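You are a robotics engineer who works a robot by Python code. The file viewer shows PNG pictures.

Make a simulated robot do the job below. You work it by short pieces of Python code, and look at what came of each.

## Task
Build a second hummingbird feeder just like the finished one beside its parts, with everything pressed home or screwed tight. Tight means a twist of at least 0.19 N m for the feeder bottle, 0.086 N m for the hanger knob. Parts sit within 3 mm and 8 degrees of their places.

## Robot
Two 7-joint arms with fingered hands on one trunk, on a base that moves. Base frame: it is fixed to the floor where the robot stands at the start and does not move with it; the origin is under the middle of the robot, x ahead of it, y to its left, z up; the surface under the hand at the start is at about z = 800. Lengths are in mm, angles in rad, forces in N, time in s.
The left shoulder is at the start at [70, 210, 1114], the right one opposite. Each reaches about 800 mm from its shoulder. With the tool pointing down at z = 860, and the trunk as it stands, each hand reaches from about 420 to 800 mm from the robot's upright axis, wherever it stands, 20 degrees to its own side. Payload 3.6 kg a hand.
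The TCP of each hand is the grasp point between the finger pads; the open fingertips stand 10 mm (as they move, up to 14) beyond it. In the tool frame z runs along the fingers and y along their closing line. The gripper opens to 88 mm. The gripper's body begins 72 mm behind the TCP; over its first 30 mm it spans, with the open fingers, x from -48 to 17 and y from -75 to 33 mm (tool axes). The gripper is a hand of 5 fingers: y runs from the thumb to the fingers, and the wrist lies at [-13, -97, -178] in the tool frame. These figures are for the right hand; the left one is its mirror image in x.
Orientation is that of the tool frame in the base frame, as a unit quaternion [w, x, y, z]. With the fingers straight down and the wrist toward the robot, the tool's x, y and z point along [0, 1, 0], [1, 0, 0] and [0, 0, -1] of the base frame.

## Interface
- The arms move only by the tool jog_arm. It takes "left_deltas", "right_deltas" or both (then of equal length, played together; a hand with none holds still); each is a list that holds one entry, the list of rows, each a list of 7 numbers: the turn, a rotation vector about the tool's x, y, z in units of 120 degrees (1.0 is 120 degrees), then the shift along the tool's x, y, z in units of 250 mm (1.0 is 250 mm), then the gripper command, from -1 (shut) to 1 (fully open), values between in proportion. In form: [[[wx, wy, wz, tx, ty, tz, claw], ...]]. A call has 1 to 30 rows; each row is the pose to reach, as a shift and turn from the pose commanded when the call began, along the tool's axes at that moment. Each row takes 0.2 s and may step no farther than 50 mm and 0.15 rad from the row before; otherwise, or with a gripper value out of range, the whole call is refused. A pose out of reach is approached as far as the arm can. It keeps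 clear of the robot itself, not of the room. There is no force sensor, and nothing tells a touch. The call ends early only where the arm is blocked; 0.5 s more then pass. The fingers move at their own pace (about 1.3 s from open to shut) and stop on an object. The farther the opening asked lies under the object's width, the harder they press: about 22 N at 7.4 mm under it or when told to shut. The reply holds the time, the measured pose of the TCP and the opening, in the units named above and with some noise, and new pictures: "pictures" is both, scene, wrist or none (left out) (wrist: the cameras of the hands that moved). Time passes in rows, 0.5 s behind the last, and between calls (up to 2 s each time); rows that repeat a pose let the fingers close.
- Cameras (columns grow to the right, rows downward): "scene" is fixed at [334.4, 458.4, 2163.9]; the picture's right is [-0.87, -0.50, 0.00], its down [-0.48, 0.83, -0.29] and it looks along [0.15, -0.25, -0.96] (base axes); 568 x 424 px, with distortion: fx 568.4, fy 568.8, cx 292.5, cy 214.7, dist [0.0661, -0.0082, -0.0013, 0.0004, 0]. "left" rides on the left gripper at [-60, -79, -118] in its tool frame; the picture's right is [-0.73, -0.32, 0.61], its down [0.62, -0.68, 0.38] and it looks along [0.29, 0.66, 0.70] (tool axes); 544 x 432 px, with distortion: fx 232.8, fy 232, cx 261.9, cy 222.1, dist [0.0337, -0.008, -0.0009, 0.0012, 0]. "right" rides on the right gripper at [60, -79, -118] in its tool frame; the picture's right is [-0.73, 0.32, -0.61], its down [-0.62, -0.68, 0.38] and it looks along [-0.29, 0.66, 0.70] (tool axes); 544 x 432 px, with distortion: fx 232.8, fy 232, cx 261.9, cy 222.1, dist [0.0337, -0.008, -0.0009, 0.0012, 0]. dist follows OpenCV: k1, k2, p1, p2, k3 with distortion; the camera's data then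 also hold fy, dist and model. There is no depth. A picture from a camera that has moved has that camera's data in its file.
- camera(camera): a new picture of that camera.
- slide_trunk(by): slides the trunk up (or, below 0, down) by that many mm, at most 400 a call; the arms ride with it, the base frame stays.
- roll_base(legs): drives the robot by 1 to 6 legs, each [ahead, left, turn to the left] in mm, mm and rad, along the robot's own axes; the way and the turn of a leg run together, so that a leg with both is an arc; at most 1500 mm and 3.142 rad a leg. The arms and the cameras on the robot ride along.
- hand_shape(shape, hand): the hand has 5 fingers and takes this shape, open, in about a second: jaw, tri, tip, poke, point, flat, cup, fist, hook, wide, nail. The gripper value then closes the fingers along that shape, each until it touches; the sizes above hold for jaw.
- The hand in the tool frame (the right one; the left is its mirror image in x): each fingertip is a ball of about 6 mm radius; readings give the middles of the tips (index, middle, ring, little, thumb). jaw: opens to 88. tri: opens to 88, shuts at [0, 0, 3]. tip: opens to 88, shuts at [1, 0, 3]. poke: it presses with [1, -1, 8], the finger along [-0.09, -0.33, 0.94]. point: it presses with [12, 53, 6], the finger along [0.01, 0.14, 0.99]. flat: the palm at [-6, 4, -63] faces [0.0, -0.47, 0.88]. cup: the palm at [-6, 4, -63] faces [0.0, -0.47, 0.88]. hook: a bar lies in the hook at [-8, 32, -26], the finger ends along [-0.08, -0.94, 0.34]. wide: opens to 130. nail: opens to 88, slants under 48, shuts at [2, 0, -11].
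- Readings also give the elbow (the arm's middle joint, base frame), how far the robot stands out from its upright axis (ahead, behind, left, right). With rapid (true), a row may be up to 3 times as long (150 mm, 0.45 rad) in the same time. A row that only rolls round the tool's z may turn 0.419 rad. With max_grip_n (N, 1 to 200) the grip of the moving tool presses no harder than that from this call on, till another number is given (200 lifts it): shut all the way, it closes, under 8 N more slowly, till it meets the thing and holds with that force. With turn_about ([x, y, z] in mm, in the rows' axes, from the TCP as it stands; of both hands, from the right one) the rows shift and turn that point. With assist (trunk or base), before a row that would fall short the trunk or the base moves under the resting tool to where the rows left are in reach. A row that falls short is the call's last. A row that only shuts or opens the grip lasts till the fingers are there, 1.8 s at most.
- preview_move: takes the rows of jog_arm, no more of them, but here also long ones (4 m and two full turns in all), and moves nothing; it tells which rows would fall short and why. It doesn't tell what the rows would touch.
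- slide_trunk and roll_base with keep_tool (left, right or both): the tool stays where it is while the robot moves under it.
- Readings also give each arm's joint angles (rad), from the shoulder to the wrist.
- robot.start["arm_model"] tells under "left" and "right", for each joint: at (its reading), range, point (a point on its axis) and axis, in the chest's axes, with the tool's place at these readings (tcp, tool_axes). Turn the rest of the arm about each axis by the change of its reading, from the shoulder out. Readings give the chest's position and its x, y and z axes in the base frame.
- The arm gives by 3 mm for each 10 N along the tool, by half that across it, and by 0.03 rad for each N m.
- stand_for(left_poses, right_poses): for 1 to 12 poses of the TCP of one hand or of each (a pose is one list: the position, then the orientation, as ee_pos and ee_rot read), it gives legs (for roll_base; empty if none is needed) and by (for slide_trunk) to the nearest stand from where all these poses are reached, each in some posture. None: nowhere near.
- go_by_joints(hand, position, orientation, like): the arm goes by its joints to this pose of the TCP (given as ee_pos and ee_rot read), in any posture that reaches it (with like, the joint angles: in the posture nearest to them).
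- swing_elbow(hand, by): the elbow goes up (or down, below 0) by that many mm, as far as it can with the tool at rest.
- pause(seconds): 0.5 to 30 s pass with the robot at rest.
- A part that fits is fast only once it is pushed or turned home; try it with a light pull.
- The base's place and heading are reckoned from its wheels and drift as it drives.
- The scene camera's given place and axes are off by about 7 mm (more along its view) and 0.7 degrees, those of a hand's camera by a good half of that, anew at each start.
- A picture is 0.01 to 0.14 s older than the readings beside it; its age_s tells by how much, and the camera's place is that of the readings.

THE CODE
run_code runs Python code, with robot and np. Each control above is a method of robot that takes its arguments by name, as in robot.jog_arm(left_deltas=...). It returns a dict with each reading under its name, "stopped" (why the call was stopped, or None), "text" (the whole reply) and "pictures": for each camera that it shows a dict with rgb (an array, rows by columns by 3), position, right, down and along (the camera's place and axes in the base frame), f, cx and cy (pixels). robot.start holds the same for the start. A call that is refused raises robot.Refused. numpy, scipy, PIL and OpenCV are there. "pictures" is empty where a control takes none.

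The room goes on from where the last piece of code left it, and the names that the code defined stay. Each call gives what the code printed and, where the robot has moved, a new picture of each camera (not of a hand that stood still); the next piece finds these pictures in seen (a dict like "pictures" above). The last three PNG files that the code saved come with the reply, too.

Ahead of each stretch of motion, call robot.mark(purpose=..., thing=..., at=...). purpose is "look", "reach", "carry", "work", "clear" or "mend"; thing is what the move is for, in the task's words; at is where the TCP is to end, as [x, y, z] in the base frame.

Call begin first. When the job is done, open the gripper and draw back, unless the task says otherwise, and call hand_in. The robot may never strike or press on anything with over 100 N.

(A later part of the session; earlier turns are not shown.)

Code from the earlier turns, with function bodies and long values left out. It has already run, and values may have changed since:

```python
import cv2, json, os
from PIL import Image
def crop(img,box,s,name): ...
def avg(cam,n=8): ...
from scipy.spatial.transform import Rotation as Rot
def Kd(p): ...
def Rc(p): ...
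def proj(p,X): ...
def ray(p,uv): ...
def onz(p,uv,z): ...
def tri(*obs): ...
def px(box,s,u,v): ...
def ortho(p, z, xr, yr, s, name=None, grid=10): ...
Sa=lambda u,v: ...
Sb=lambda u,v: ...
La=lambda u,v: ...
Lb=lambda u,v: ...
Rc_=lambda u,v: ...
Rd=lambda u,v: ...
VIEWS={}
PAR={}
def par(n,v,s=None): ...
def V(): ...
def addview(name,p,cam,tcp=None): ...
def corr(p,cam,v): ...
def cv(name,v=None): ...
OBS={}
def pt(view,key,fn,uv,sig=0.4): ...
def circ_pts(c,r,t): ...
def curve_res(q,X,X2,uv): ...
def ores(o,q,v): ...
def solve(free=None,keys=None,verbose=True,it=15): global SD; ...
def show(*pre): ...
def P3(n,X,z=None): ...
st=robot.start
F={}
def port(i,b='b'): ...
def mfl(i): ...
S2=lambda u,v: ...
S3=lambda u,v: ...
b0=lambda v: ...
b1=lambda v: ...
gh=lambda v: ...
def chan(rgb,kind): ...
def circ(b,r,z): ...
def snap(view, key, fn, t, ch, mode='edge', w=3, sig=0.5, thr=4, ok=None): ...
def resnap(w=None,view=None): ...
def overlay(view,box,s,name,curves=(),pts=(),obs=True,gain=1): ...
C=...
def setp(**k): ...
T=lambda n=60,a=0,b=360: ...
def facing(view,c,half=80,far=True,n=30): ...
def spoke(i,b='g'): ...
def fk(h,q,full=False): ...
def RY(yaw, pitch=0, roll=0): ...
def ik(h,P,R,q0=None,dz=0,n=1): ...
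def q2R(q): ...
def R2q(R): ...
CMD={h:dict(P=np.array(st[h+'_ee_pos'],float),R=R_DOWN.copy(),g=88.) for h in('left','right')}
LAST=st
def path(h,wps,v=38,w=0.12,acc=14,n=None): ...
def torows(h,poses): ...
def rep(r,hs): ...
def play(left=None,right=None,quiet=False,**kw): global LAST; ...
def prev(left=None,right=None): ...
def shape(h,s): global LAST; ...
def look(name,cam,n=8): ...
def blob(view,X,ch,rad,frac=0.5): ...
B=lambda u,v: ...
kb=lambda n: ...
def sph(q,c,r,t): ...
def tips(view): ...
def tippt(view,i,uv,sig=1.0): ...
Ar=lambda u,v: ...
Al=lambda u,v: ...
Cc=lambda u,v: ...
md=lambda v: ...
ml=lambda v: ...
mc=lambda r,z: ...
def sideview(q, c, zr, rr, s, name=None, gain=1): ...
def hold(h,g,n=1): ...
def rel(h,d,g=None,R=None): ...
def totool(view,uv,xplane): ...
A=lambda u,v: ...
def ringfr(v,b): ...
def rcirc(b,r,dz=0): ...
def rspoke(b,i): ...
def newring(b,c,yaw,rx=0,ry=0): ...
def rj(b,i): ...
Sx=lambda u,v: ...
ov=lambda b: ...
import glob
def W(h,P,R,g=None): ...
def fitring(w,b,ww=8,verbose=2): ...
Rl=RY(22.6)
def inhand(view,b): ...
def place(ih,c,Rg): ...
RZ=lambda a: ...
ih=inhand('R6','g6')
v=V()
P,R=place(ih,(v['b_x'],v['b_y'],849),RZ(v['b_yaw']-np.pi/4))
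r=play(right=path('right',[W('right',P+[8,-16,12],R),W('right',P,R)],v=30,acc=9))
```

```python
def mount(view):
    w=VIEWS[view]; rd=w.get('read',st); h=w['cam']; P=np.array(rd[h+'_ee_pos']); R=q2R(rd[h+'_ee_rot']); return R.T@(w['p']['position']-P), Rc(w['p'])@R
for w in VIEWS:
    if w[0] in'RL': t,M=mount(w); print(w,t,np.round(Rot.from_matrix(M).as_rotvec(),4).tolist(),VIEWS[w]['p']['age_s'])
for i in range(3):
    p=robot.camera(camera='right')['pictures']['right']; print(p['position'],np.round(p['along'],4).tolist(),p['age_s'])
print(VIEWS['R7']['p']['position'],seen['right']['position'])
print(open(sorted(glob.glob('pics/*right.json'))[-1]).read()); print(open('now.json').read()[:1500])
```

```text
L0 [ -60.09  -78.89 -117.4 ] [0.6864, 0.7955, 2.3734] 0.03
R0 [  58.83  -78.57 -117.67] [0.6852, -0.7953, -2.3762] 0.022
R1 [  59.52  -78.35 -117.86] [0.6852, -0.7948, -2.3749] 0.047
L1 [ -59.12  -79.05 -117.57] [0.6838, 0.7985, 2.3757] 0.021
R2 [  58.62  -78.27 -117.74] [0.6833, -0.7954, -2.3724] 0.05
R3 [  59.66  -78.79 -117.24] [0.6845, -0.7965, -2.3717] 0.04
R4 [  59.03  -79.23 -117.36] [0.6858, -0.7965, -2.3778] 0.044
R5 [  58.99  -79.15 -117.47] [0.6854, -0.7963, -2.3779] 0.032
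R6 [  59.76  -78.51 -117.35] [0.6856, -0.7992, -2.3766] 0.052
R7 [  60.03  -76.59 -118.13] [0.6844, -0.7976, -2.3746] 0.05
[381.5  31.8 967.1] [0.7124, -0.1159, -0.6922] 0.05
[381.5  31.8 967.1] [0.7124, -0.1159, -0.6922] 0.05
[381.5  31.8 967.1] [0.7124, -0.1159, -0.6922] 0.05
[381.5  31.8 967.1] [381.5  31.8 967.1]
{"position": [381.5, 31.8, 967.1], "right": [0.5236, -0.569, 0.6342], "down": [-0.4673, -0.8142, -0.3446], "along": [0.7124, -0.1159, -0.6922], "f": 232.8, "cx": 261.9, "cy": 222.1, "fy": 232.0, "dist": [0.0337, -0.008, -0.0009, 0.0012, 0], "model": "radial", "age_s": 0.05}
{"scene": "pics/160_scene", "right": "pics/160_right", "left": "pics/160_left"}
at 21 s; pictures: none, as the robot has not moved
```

```python
MT={}
tl=[];Ml=[]
for w in VIEWS:
    if w[0] in 'RL' and w!='R7':
        t,M=mount(w)
        if w[0]=='L': t=t*[-1,1,1]; M=np.diag([-1,1,1])@M@np.diag([-1,1,1])
        tl.append(t); Ml.append(M)
tm=np.mean(tl,0); Mm=Rot.from_matrix(Ml).mean().as_matrix(); print(tm,np.std(tl,0))
MT['right']=(tm,Mm); MT['left']=(tm*[-1,1,1],np.diag([-1,1,1])@Mm@np.diag([-1,1,1]))
def fuse(view,wr=0.5):
    w=VIEWS[view]; h=w['cam']; rd=w.setdefault('read',{k:x for k,x in st.items() if k!='pictures'}); p=w.setdefault('raw',dict(w['p'])); t,M=MT[h]
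    R1=M.T@Rc(p); R1=R1.T; P1=p['position']-R1@t
    P2=np.array(rd[h+'_ee_pos']); R2=q2R(rd[h+'_ee_rot'])
    P=P1*(1-wr)+P2*wr; R=Rot.from_matrix([R1,R2]).mean([1-wr,wr]).as_matrix()
    q=dict(p); q['position']=P+R@t; q['right'],q['down'],q['along']=M@R.T; w['p']=q; w['tcp']=P; w['R']=R
for w in VIEWS:
    if w[0] in 'RL':
        fuse(w)
        for a in 'xyz': PAR[w+'_nt'+a][2]=0.5; PAR[w+'_nr'+a][2]=0.002
def toolpose(view,v=None):
    v=v or V(); w=VIEWS[view]; return w['tcp']+np.array([v[view+'_nt'+a] for a in 'xyz']), Rot.from_rotvec([v[view+'_nr'+a] for a in 'xyz']).as_matrix()@w['R']
def tips(view,v=None):
    P,R=toolpose(view,v); return P+np.array(VIEWS[view]['read'][VIEWS[view]['cam']+'_fingertips'])@R.T
def tippt(view,i,uv,sig=1.0): pt(view,'tip%d'%i,lambda v:tips(view,v)[i],uv,sig)
for (w,k),o in list(OBS.items()):
    if k.startswith('tip'): tippt(w,int(k[3]),o['uv'],o['sig'])
tippt('R2',0,A(701,374),.8); tippt('R2',1,A(767,426),.8); tippt('R2',4,A(541,897),1.5)
A6=lambda u,v: px((200,170),6,u,v)
tippt('R4',0,A6(412,316),.8); tippt('R4',1,A6(506,381),.8); tippt('R4',4,A6(222,945),1.5)
def look(name,cam,n=8):
    p,_=avg(cam,n); p.pop('stack'); addview(name,p,cam,None if cam=='scene' else LAST[cam+'_ee_pos']); VIEWS[name]['read']={k:x for k,x in LAST.items() if k!='pictures'}
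    if cam!='scene':
        fuse(name)
        for a in 'xyz': PAR[name+'_nt'+a][2]=0.5; PAR[name+'_nr'+a][2]=0.002
    return p
def inhand(view,b):
    P,R=toolpose(view); c,Rg=ringfr(V(),b); return R.T@(c-P),R.T@Rg
look('R7','right')
pt('R7','p1',port(1),A(271,462),.5); pt('R7','p2',port(2),A(474,1012),.4); pt('R7','p0',port(0),A(651,355),.6)
v=V()
for k in('f1','f2','f3'):
    c=blob('R7',F[k](v),'red',6); print(k,c-proj(cv('R7'),F[k](v))[0]); pt('R7',k,F[k],c,.4)
solve(verbose=2)
bc=(v['b_x'],v['b_y'])
print(snap('R7','rim',C['rim'],np.r_[T(10,70,110),T(12,190,260)],'red','edge',3,thr=10), snap('R7','roof',C['roof'],T(120),'red','edge',4,thr=15))
for w in('R2','R3','R4','R6'): print(snap(w,'rim',C['rim'],facing(w,bc,110,n=80),'red','edge',4,thr=15))
solve(verbose=2); show('right','b_','d_','R7','g7','f_','t_')
crop(np.clip(VIEWS['R7']['p']['rgb']*1.0,0,255).astype(np.uint8),(150,200,310,380),7,'b.png')
g=lambda im:(255*(im/255.)**0.55).astype(np.uint8)
q=dict(cv('R7')); q['rgb']=g(q['rgb'])
overlay(q,(150,200,310,380),7,'a.png',[C[k] for k in C if k[:2] in('po','pi','co','ri') and k!='ring'])
```

```text
[  59.29  -78.76 -117.52] [0.46 0.33 0.2 ]
f1 [-0.32  0.01]
f2 [0.02 0.  ]
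f3 [0.14 0.16]
   ('R2', 'tip4') rms 1.01 [ 1.44 -0.01]
   ('R4', 'tip4') rms 1.20 [0.05 1.7 ]
22 31
13
19
2
14
   ('R2', 'tip4') rms 1.03 [ 1.45 -0.09]
   ('R4', 'tip4') rms 1.15 [0.07 1.62]
right_tx=-3.5(0.4); right_rx=0.0020(0.0017); right_ty=-1.8(0.4); right_ry=0.0003(0.0017); right_tz=0.3(0.8); right_rz=-0.0075(0.0015); f_z=832.9(0.8); b_x=471.4(0.6); b_y=-7.6(0.4); b_yaw=0.4599(0.0033); d_portR=47.9(0.1); d_portz=832.9(0.7); d_flz=850.2(0.9); d_rimR=63.7(0.1); d_rimz=820.9(0.7); d_ringR=81.6(0.1); d_hubRo=25.8(0.1); d_hubRi=20.1(0.1); d_colRo=18.0(0.0000); d_colRi=12.0(0.0000); d_colz=836.7(3.4); d_pRo=8.0(0.0000); d_pRi=4.0(0.0000); d_roofR=64.9(0.2); d_bossR=12.0(0.0000); d_holeR=4.5(0.0000); t_z=801.0(0.9); R7_ntx=-0.2(0.3); R7_nrx=-0.0(0.0016); R7_nty=-0.3(0.3); R7_nry=0.0(0.0018); R7_ntz=0.3(0.4); R7_nrz=-0.0(0.0015); g7_x=473.0(0.6); g7_y=-7.7(0.4); g7_z=849.1(0.7); g7_yaw=-0.3401(0.0029); g7_rx=-0.0265(0.0027); g7_ry=-0.0120(0.0034)
at 21 s; pictures: b.png, a.png
```

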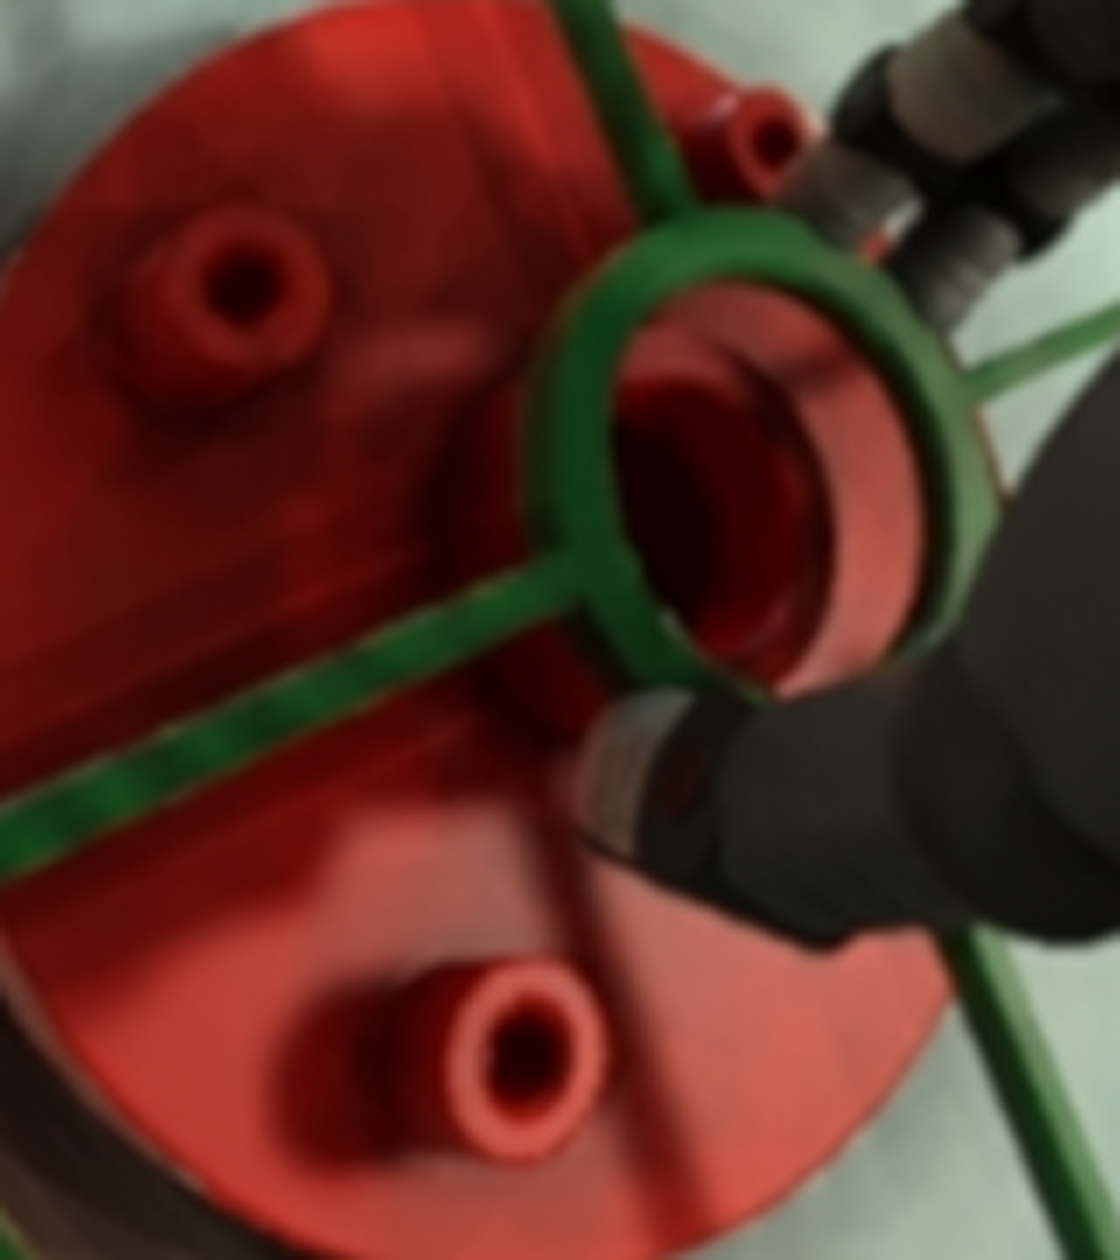

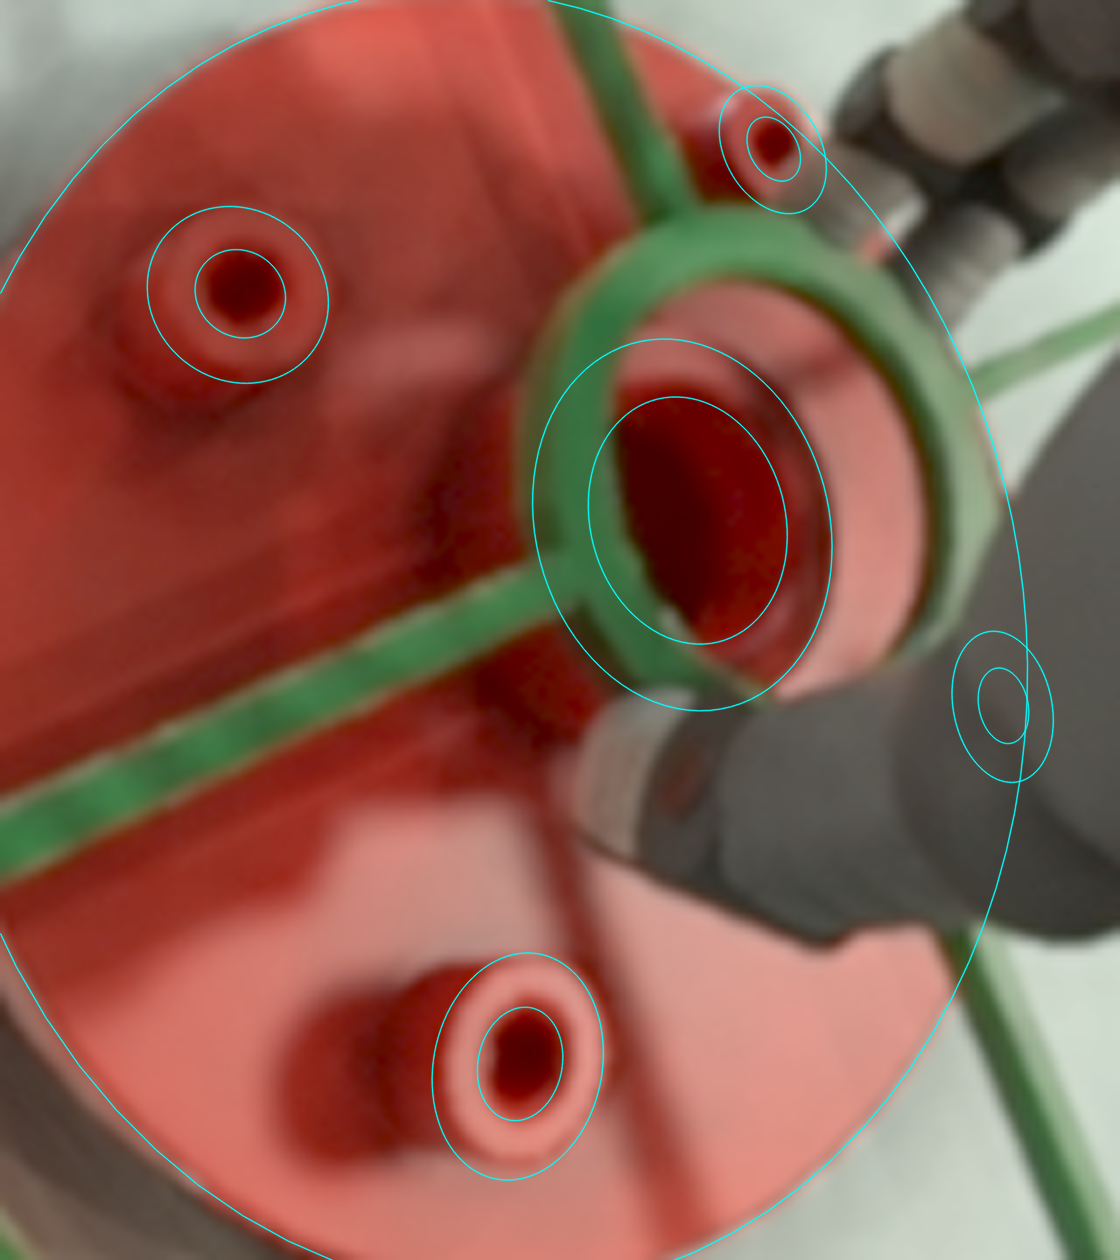

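```python
A7=lambda u,v: px((150,200),7,u,v)
pt('R7','p1',port(1),A7(241,287),.6); pt('R7','p2',port(2),A7(525,1059),.5); pt('R7','p0',port(0),A7(773,143),.7)
setp(d_pRo=7.3,d_pRi=3.7,d_colRo=18.6,d_colRi=13.5)
solve(verbose=2)
for it in range(2):
    for i in(1,2): snap('R7','pi%d'%i,C['pi%d'%i],T(24),'nR','edge',2.5,thr=4)
    snap('R7','po2',C['po2'],T(30),'R','edge',2,thr=6)
    snap('R7','ring',rcirc('g7','d_ringR'),T(100),'green','ridge',10,thr=2); [snap('R7','sp%d'%i,rspoke('g7',i),np.linspace(34,72,10),'green','ridge',7,thr=2) for i in (1,2)]
    snap('R7','hubi',rcirc('g7','d_hubRi',2),facing('R7',bc,70),'nG','edge',2.5)
    snap('R7','hubi2',rcirc('g7','d_hubRi',2),T(14,80,170),'ngreen','edge',2.5)
    solve(verbose=2)
show('right','b_','d_','R7','g7','f_','t_')
q=dict(cv('R7')); q['rgb']=g(q['rgb'])
overlay(q,(150,200,310,380),7,'a.png',[C[k] for k in C if k[:2] in('po','pi','co','ri') and k!='ring']+ov('g7'))
print(toolpose('R7'),CMD['right'])
```

```text
('R2', 'tip4') rms 1.04 [ 1.46 -0.06]
   ('R4', 'tip4') rms 1.17 [0.09 1.66]
   ('R7', 'sp1') rms 1.06 10
   ('R2', 'tip4') rms 1.05 [ 1.49 -0.03]
   ('R4', 'tip4') rms 1.20 [0.11 1.69]
   ('R7', 'sp1') rms 1.08 10
   ('R2', 'tip4') rms 1.06 [ 1.49 -0.03]
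   ('R4', 'tip4') rms 1.20 [0.11 1.69]
   ('R7', 'pi2') rms 1.01 24
right_tx=-3.5(0.4); right_rx=0.0015(0.0017); right_ty=-1.7(0.4); right_ry=0.0005(0.0017); right_tz=0.4(0.8); right_rz=-0.0083(0.0015); f_z=833.2(0.8); b_x=471.6(0.5); b_y=-7.6(0.4); b_yaw=0.4586(0.0024); d_portR=47.7(0.1); d_portz=833.4(0.7); d_flz=850.1(0.9); d_rimR=63.7(0.1); d_rimz=820.8(0.7); d_ringR=81.6(0.1); d_hubRo=25.8(0.1); d_hubRi=20.1(0.1); d_colRo=18.6(0.0000); d_colRi=13.5(0.0000); d_colz=836.9(3.4); d_pRo=7.0(0.1); d_pRi=3.5(0.1); d_roofR=64.9(0.2); d_bossR=12.0(0.0000); d_holeR=4.5(0.0000); t_z=801.2(0.9); R7_ntx=-0.4(0.3); R7_nrx=0.0(0.0016); R7_nty=-0.4(0.3); R7_nry=-0.0(0.0018); R7_ntz=0.3(0.4); R7_nrz=-0.0(0.0015); g7_x=473.2(0.6); g7_y=-7.6(0.4); g7_z=848.9(0.7); g7_yaw=-0.3350(0.0028); g7_rx=-0.0316(0.0026); g7_ry=-0.0153(0.0033)
(array([472.79,  -8.42, 851.23]), array([[-0.29,  0.96, -0.  ],
       [ 0.95,  0.29, -0.05],
       [-0.05, -0.01, -1.  ]])) {'P': array([472.48,  -9.6 , 850.52]), 'R': array([[-0.29,  0.96,  0.  ],
       [ 0.96,  0.29, -0.05],
       [-0.05, -0.01, -1.  ]]), 'g': np.float64(46.0)}
at 21 s; pictures: a.png
```

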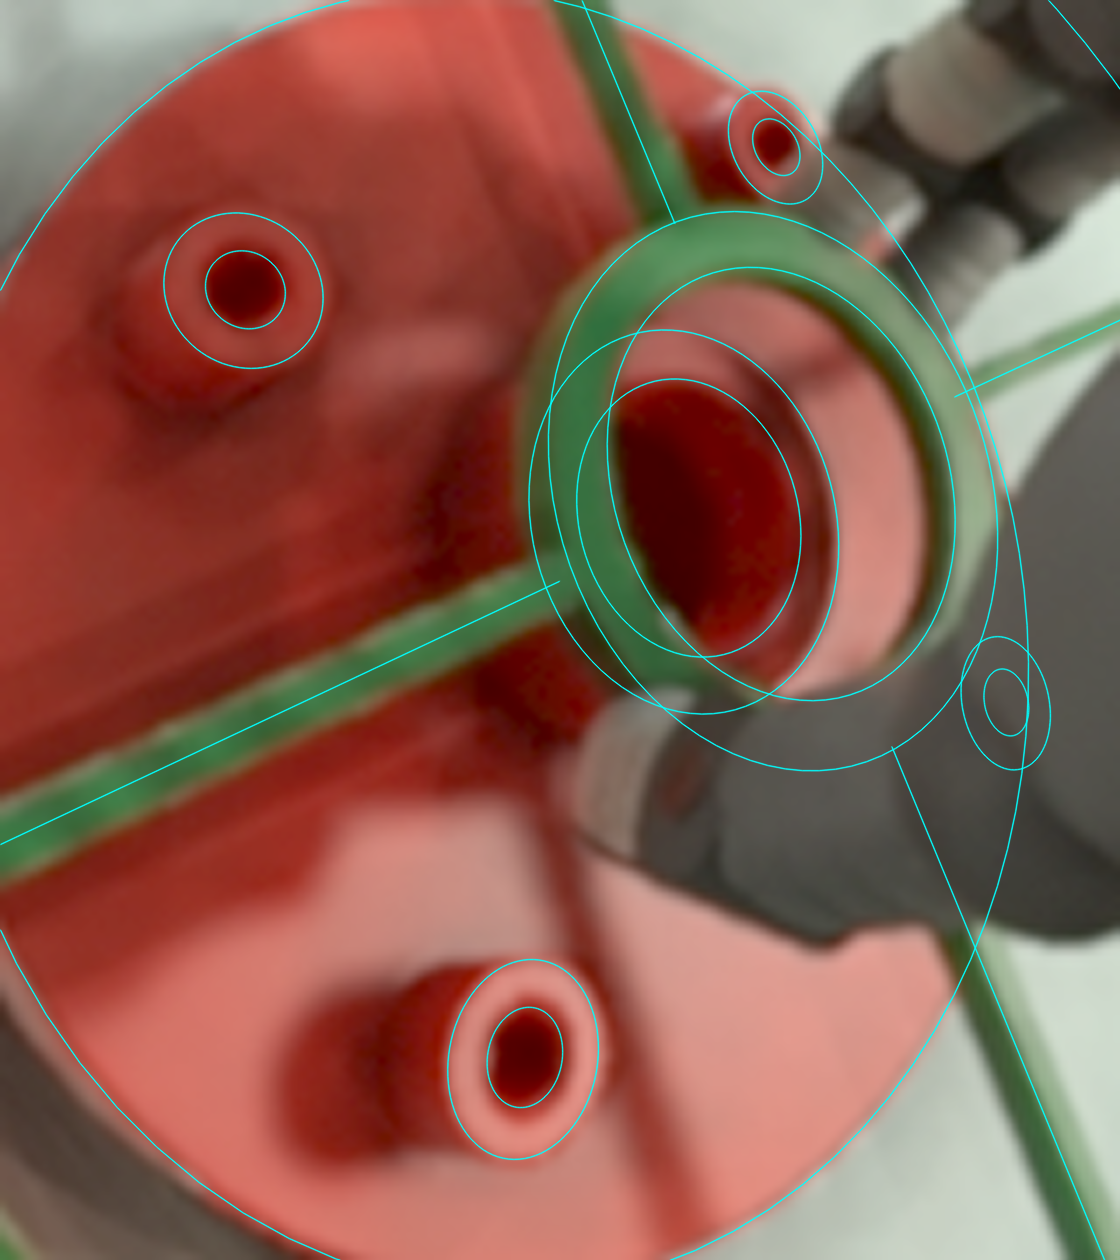

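```python
def correct(h,view,cur,tgt):
    # cur,tgt: (centre,R) of the held thing as seen in view; gives the command that takes it there
    P,R=toolpose(view); dR=tgt[1]@cur[1].T; Pn=np.array(tgt[0])+dR@(P-cur[0]); c=CMD[h]
    return (c['P']+Pn-P,dR@c['R'],None)
v=V(); tg=lambda z:((v['b_x'],v['b_y'],z),RZ(v['b_yaw']-np.pi/4))
r=play(right=path('right',[correct('right','R7',ringfr(v,'g7'),tg(843)),correct('right','R7',ringfr(v,'g7'),tg(829.5))],v=5,acc=3))
look('R8','right')
newring('g8',(v['b_x'],v['b_y'],829.5),v['b_yaw']-np.pi/4)
fitring('R8','g8')
q=dict(cv('R8')); q['rgb']=g(q['rgb'])
overlay(q,(130,170,330,400),5,'a.png',[C[k] for k in C if k[:2] in('po','pi','co','ri') and k!='ring']+ov('g8'))
```

```text
right t=22.6 pos [469.6  -8.9 832.3] err [-1.31  0.7   1.17] rot err(mrad) [-4.  1. -1.] w 47.0 q [1.58, 0.468, -1.911, 2.033, 0.757, -1.173, 1.52]
[65, 10, 10] centre [470.39  -7.55 830.13] in tool [1.09 1.2  2.14] normal in tool [-0.01 -0.03 -1.  ] normal [-0.01  0.    1.  ] yaw -19.20683194722129
[[ 19.2   23.38  -1.95]
 [ 28.15  11.22  -1.57]
 [-23.84 -17.66  -0.53]]
at 23 s; pictures: scene, right, a.png
```

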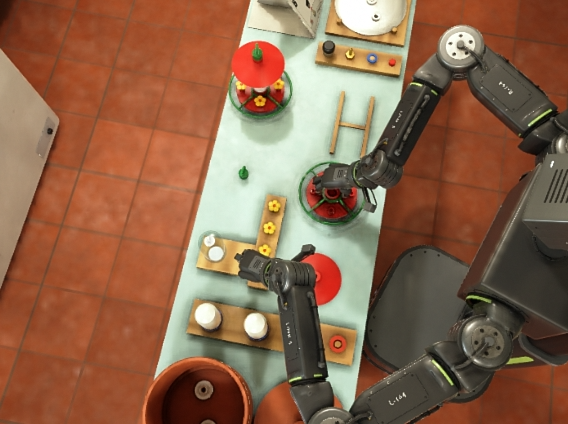

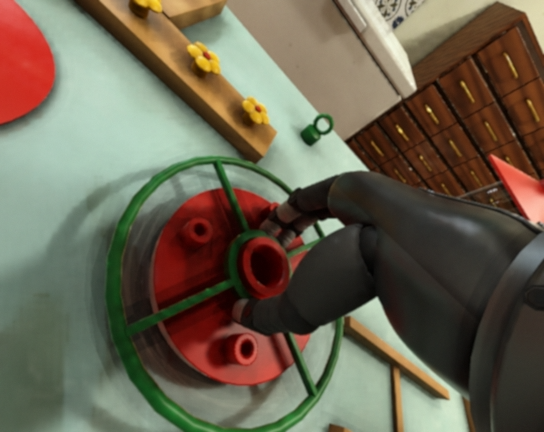

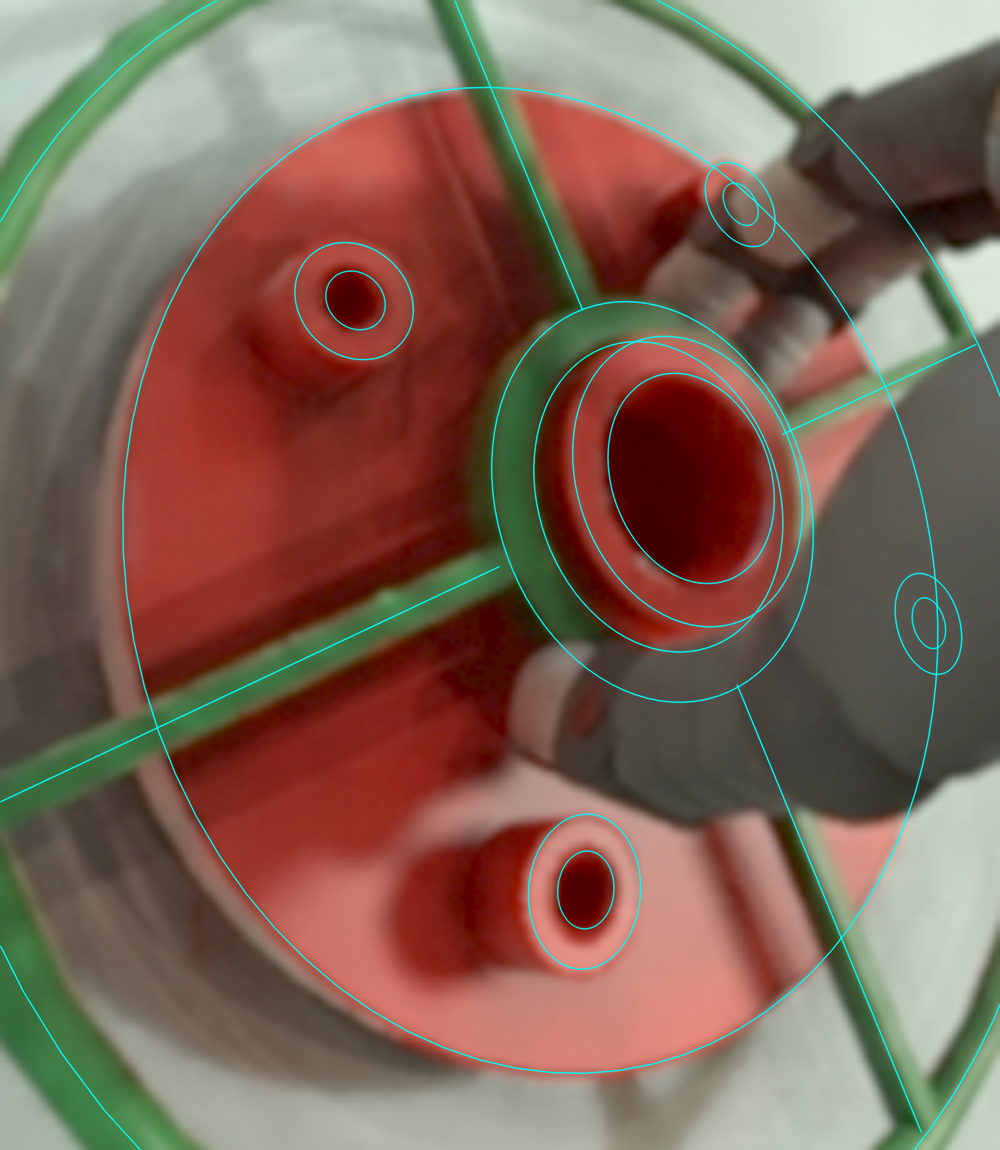

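```python
robot.mark(purpose='clear',thing='perch ring',at=[470,-9,862])
r=play(right=hold('right',53.5,2)+[rel('right',(0,0,3),53.5),rel('right',(0,0,9),53.5),rel('right',(0,0,18),53.5),rel('right',(0,0,26),53.5),rel('right',(0,0,30),53.5)])
look('R9','right'); look('S9','scene')
q=dict(cv('R9')); q['rgb']=g(q['rgb'])
overlay(q,(110,170,310,400),5,'a.png',[C[k] for k in C if k[:2] in('po','pi','co','ri') and k!='ring'])
```

```text
right t=24.9 pos [469.1  -8.8 861.8] err [-1.81  0.8   0.67] rot err(mrad) [-4.  1. -3.] w 55.0 q [1.628, 0.483, -1.866, 2.063, 0.834, -1.204, 1.491]
at 25 s; pictures: scene, right, a.png
```

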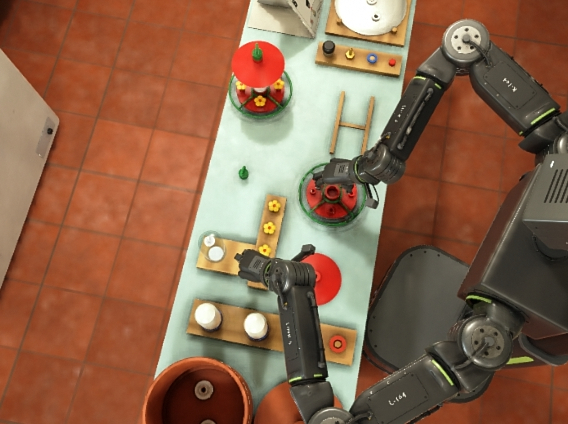

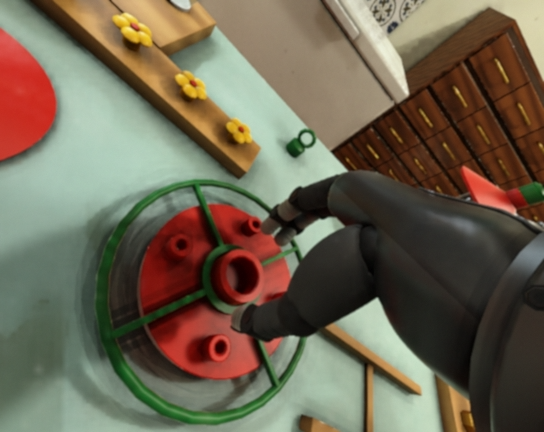

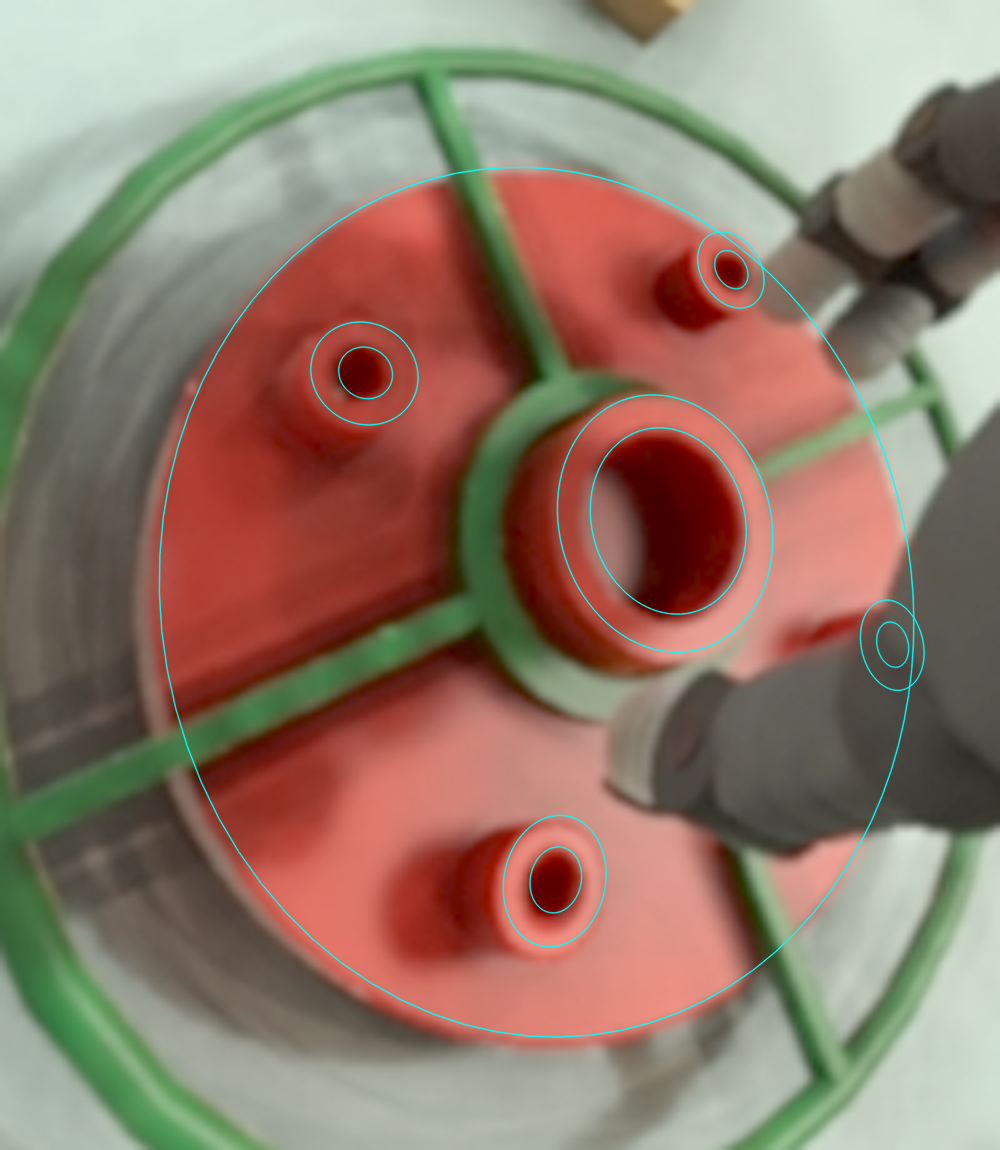

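```python
def basefit(w,ports,b='b',col=True,ww=2.5,arcs=None):
    for i in ports: snap(w,'pi%d'%i,circ(port(i,b),'d_pRi','d_portz'),T(20),'nR','edge',ww,thr=4,sig=0.8)
    if col: snap(w,'coli',circ(b,'d_colRi','d_colz'),T(36) if col is True else col,'nR','edge',ww,thr=4,sig=0.8)
    v=V(); snap(w,'rim',circ(b,'d_rimR','d_rimz'),facing(w,(v[b+'_x'],v[b+'_y']),100,n=50) if arcs is None else arcs,'red','edge',ww+1,thr=12,sig=0.7)
def dots(w,ks,rad):
    v=V()
    for k in ks: c=blob(w,F[k](v),'red',rad); pt(w,k,F[k],c,.4)
newring('g9',(471.5,-7.6,825),v['b_yaw']-np.pi/4)
for it in range(2):
    basefit('R9',(0,1,2),arcs=T(16,20,120)); basefit('R8',(1,2),arcs=T(12,40,120)); dots('R9',('f1','f2','f3'),5); dots('R8',('f1','f2'),5)
    snap('R9','roof',C['roof'],T(120),'red','edge',4,thr=15); snap('R8','roof',C['roof'],T(120),'red','edge',4,thr=15)
    for w in('R9','S9'):
        snap(w,'ring',rcirc('g9','d_ringR'),T(100),'green','ridge',9 if w=='R9' else 3,thr=2); [snap(w,'sp%d'%i,rspoke('g9',i),np.linspace(34,58,8),'green','ridge',6 if w=='R9' else 3,thr=2) for i in (1,2,3)]
    for w in('R4','R6'): snap(w,'mring',C['mring'],T(70),'green','ridge',4,thr=2.5)
    solve(verbose=2)
show('right','b_','d_','g9','f_','t_','m_'); v=V(); print('spoke-port',np.degrees(v['g9_yaw']-v['b_yaw']))
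a=sideview(cv('R9'),(v['f2_x'],v['f2_y']),(800,850),25,14,None,1.2); b=sideview(cv('R8'),(v['f2_x'],v['f2_y']),(800,850),25,14,None,1.2)
c=sideview(cv('R4'),mfl(1)(v),(815,865),25,14,None,1.5); d=sideview(cv('R3'),mfl(1)(v),(815,865),25,14,None,1.5)
Image.fromarray(np.vstack([np.hstack([a,b]),np.hstack([c,d])])).save('a.png')
```

```text
('R7', 'sp1') rms 1.08 10
   ('R2', 'tip4') rms 1.01 [1.42 0.05]
   ('R4', 'tip4') rms 1.24 [0.04 1.76]
   ('R8', 'sp1') rms 1.02 10
   ('R8', 'pi2') rms 1.11 19
   ('R7', 'sp1') rms 1.08 10
   ('R4', 'tip4') rms 1.24 [-0.    1.76]
   ('R8', 'sp1') rms 1.02 10
   ('R8', 'pi2') rms 1.14 20
right_tx=-3.5(0.3); right_rx=0.0005(0.0014); right_ty=-1.5(0.3); right_ry=0.0005(0.0013); right_tz=0.6(0.7); right_rz=-0.0082(0.0013); f_z=833.0(0.7); b_x=471.5(0.5); b_y=-7.6(0.3); b_yaw=0.4590(0.0021); d_portR=47.8(0.1); d_portz=833.5(0.6); m_x=776.8(0.7); m_y=-166.8(0.5); m_yaw=0.5476(0.0070); d_flz=849.7(0.8); d_rimR=63.8(0.1); d_rimz=820.6(0.6); d_ringR=81.6(0.1); d_hubRo=25.8(0.1); d_hubRi=20.1(0.0493); d_colRo=18.6(0.0000); d_colRi=13.6(0.1); d_colz=836.4(0.7); d_pRo=7.1(0.1); d_pRi=3.7(0.1); d_roofR=65.0(0.1); d_bossR=12.0(0.0000); d_holeR=4.5(0.0000); t_z=801.0(0.9); m_gz=824.3(0.7); m_roofz=935.0(0.0000); m_discz=838.4(1.0); m_loopz=1005.9(0.7); g9_x=470.6(0.5); g9_y=-7.0(0.3); g9_z=824.7(0.7); g9_yaw=-0.3248(0.0027); g9_rx=-0.0002(0.0027); g9_ry=-0.0100(0.0034)
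spoke-port -44.90970969915866
at 25 s; pictures: a.png
```

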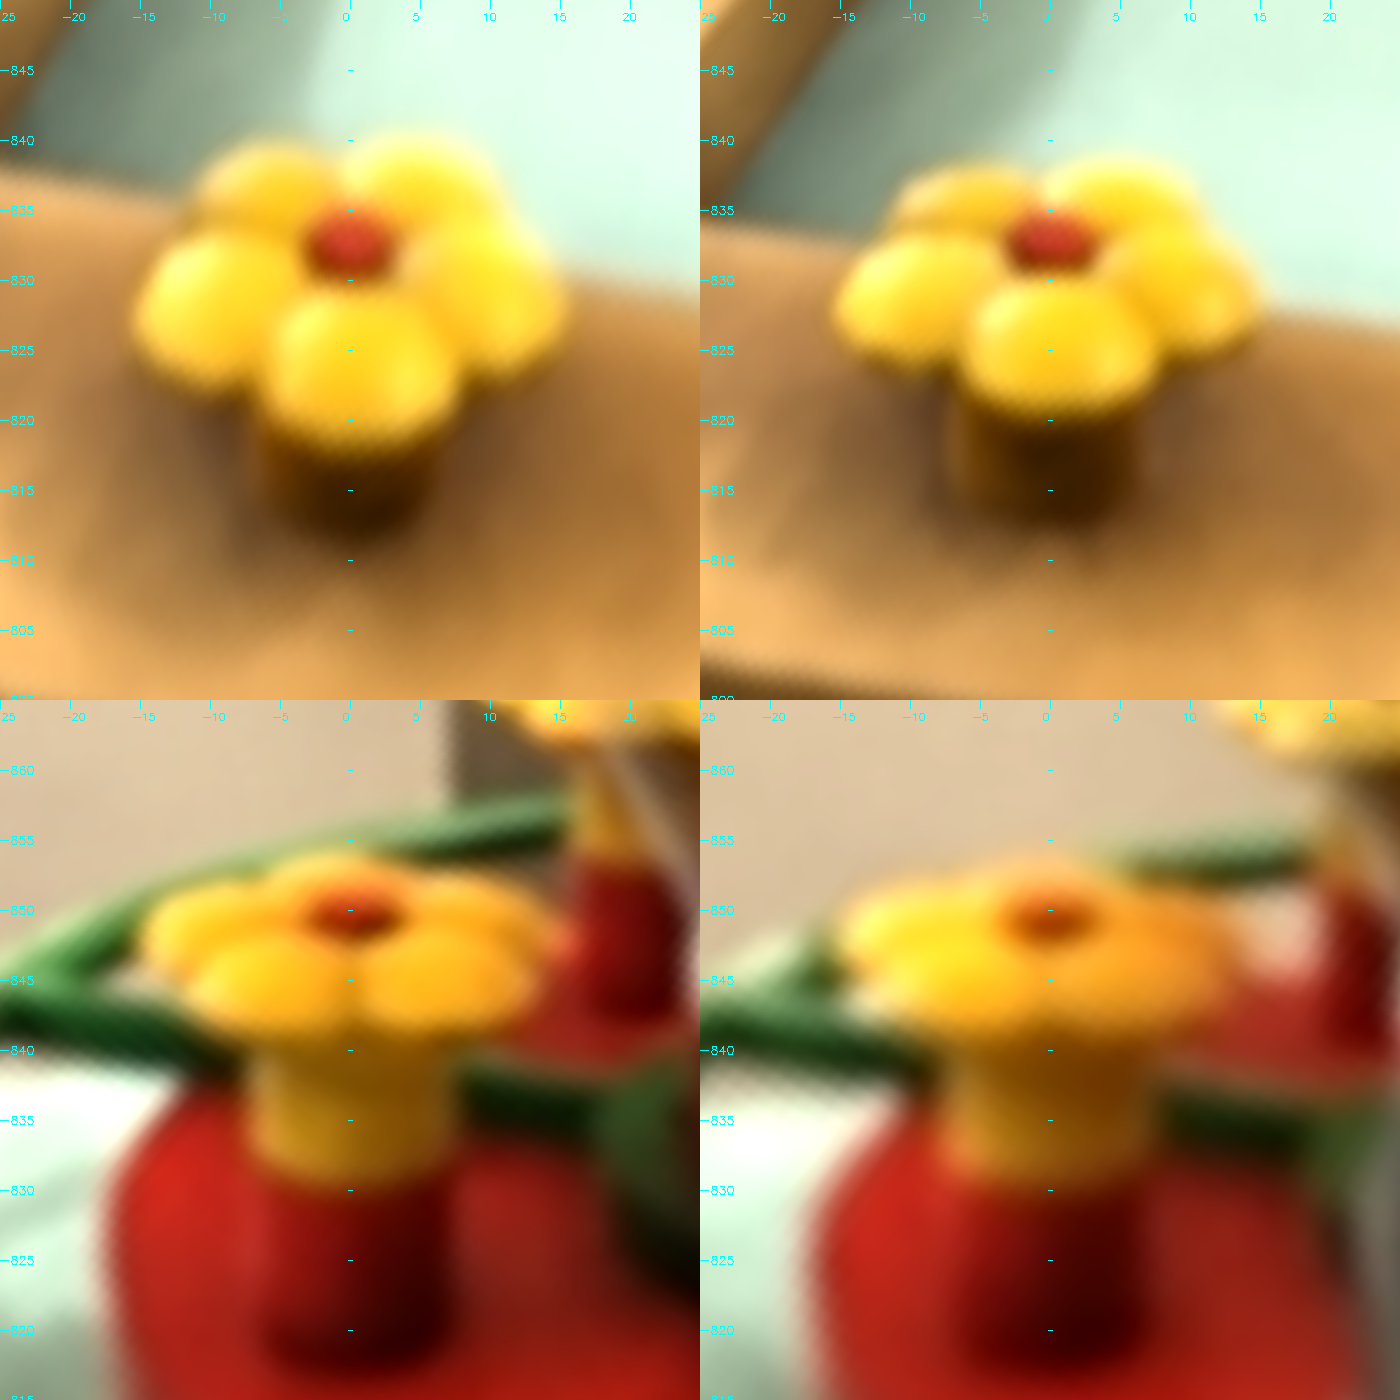

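```python
par('d_prp',9.5);par('d_pa',6.5);par('d_pb',6.5);par('d_pc',2.8,1.5);par('d_dot',2.7);par('d_bodyR',7.2);par('d_sh',-13.6)
def petal(fr,i,campos):
    def fn(v,t):
        c,R=fr(v); Ri=R@RZ(i*2*np.pi/5); ce=c+Ri[:,0]*v['d_prp']; Am=Ri*np.array([v['d_pa'],v['d_pb'],v['d_pc']])
        o=np.linalg.solve(Am,campos-ce); D=np.linalg.norm(o); n=o/D; e1=np.cross([0,1,0.01],n); e1/=np.linalg.norm(e1); e2=np.cross(n,e1); t=np.asarray(t)
        return ce+(n/D+np.sqrt(1-1/D**2)*(np.cos(t)[:,None]*e1+np.sin(t)[:,None]*e2))@Am.T
    return fn
def flsnap(w,key,fr,ww=2.5,thr=8,ok=None,sig=0.6,ch='yellow'):
    q=cv(w); v=V(); t=T(36); polys=[proj(q,petal(fr,i,q['position'])(v,t)).astype(np.float32) for i in range(5)]
    c,R=fr(v); body=cv2.convexHull(proj(q,np.vstack([c+circ_pts((0,0,z),v['d_bodyR'],T(16))@R.T for z in(-2,v['d_sh'])])).astype(np.float32)); n=0
    for i in range(5):
        m=[all(cv2.pointPolygonTest(polys[j],tuple(map(float,u)),True)<-1.5 for j in range(5) if j!=i) and cv2.pointPolygonTest(body,tuple(map(float,u)),True)<-1.5 for u in polys[i]]
        if sum(m)>2: n+=snap(w,key+'pe%d'%i,petal(fr,i,q['position']),t[m],ch,'edge',ww,sig,thr,ok)
        else: OBS.pop((w,key+'pe%d'%i),None)
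    return n
def flcurves(w,fr,stem=None):
    q=cv(w); v=V(); c,R=fr(v); cs=[petal(fr,i,q['position']) for i in range(5)]+[c+circ_pts((0,0,v['d_sh']),v['d_bodyR'],np.linspace(0,6.29,30))@R.T]
    if stem: cs.append(c+circ_pts((0,0,v['d_sh']-stem),3.2,np.linspace(0,6.29,30))@R.T)
    return cs
def rackfr(k): par(k+'_yaw',0); return lambda v:(np.array([v[k+'_x'],v[k+'_y'],v['f_z']-v['d_dot']]),RZ(v[k+'_yaw']))
FR={k:rackfr(k) for k in('f1','f2','f3','f4')}
for it in range(3):
    n=[flsnap(w,k,FR[k]) for w,ks in(('L1',('f1','f2','f3','f4')),('L0',('f1','f2','f3','f4')),('R9',('f1','f2','f3')),('R8',('f1','f2'))) for k in ks]
    solve(verbose=2 if it==2 else False)
print(n); show('d_p','d_dot','f','left','k_z')
par('mf_yaw',np.radians(21))
MF={i:(lambda v,i=i:(mfl(i)(v)-[0,0,v['d_dot']],RZ(v['mf_yaw']))) for i in range(4)}
for it in range(2):
    n=[flsnap(w,'mf%d'%i,MF[i],2,ch='G' if w=='S0' else 'yellow') for w,i in(('S0',1),('R0',1),('R0',2),('R1',1),('R4',1),('R4',2))]; solve(verbose=False)
print(n); show('mf','m_','d_flz'); print(np.degrees(V()['mf_yaw']-V()['m_yaw']))
a=overlay('L1',(275,200,375,310),7,None,flcurves('L1',FR['f4'])+flcurves('L1',FR['f3'])); b=overlay('R0',(200,180,270,257),10,None,flcurves('R0',MF[1])+flcurves('R0',MF[2]))
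Image.fromarray(np.hstack([a,b])).save('a.png')
```

```text
('R7', 'sp1') rms 1.08 10
   ('R2', 'tip4') rms 1.02 [ 1.44 -0.06]
   ('R4', 'tip4') rms 1.17 [0.06 1.65]
   ('R8', 'sp1') rms 1.02 10
   ('R8', 'pi2') rms 1.21 20
   ('R9', 'f3pe1') rms 1.22 12
[53, 55, 60, 59, 47, 51, 53, 47, 47, 49, 49, 46, 49]
left_tx=3.6(0.6); left_rx=0.0064(0.0025); left_ty=2.4(0.6); left_ry=-0.0138(0.0028); left_tz=2.4(0.8); left_rz=0.0026(0.0019); f1_x=578.0(0.6); f1_y=95.5(0.3); f_z=833.1(0.7); f2_x=559.0(0.6); f2_y=150.4(0.3); f3_x=539.9(0.6); f3_y=205.1(0.4); f4_x=521.1(0.7); f4_y=259.7(0.5); k_z=816.2(0.7); d_portR=47.8(0.1); d_portz=833.4(0.6); d_pRo=7.1(0.1); d_pRi=3.7(0.1); d_prp=7.6(1.5); d_pa=7.5(1.6); d_pb=7.0(0.5); d_pc=2.5(0.2); d_dot=2.9(0.1); f1_yaw=0.0282(0.0107); f2_yaw=0.0092(0.0098); f3_yaw=0.0235(0.0107); f4_yaw=0.0277(0.0133)
[30, 42, 41, 41, 44, 45]
m_x=776.7(0.7); m_y=-166.8(0.5); m_yaw=0.5521(0.0033); d_flz=850.5(0.7); m_gz=824.5(0.7); m_roofz=935.0(0.0000); m_discz=838.7(1.0); m_loopz=1006.1(0.7); mf_yaw=0.2412(0.0199)
-17.809478971543825
at 25 s; pictures: a.png
```

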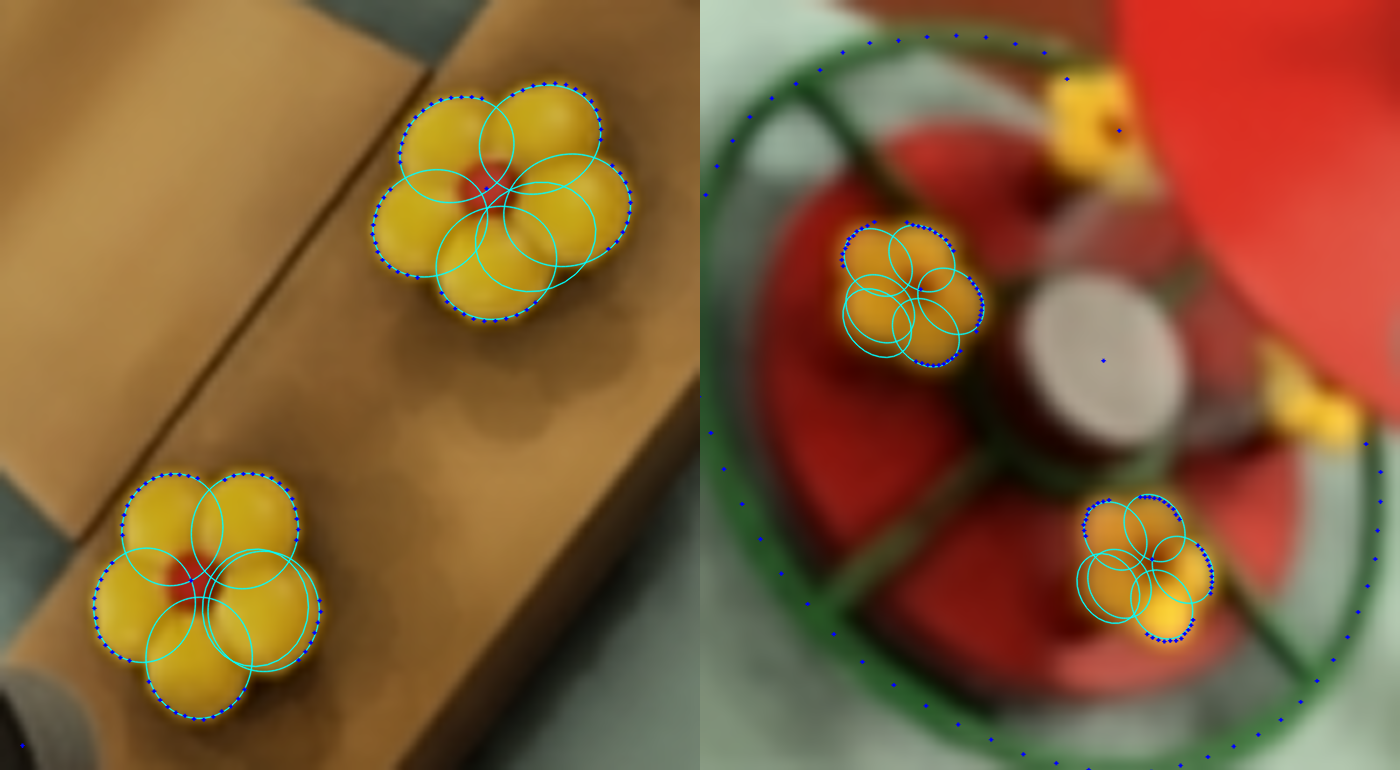

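```python
v=V(); bc=(v['b_x'],v['b_y'])
cs=[circ_pts((*bc,z),r,np.linspace(0,6.29,120)) for r,z in((63.8,820.6),(63.8,801),(55,801),(45,801))]
ims=[]
for w,box in(('R2',(0,0,150,130)),('R3',(0,15,150,145))):
    q=dict(cv(w)); q['rgb']=g(q['rgb']); ims.append(np.vstack([overlay(q,box,5,None,cs),overlay(q,box,5,None)]))
Image.fromarray(np.hstack(ims)).save('a.png')
```

```text
at 25 s; pictures: a.png
```

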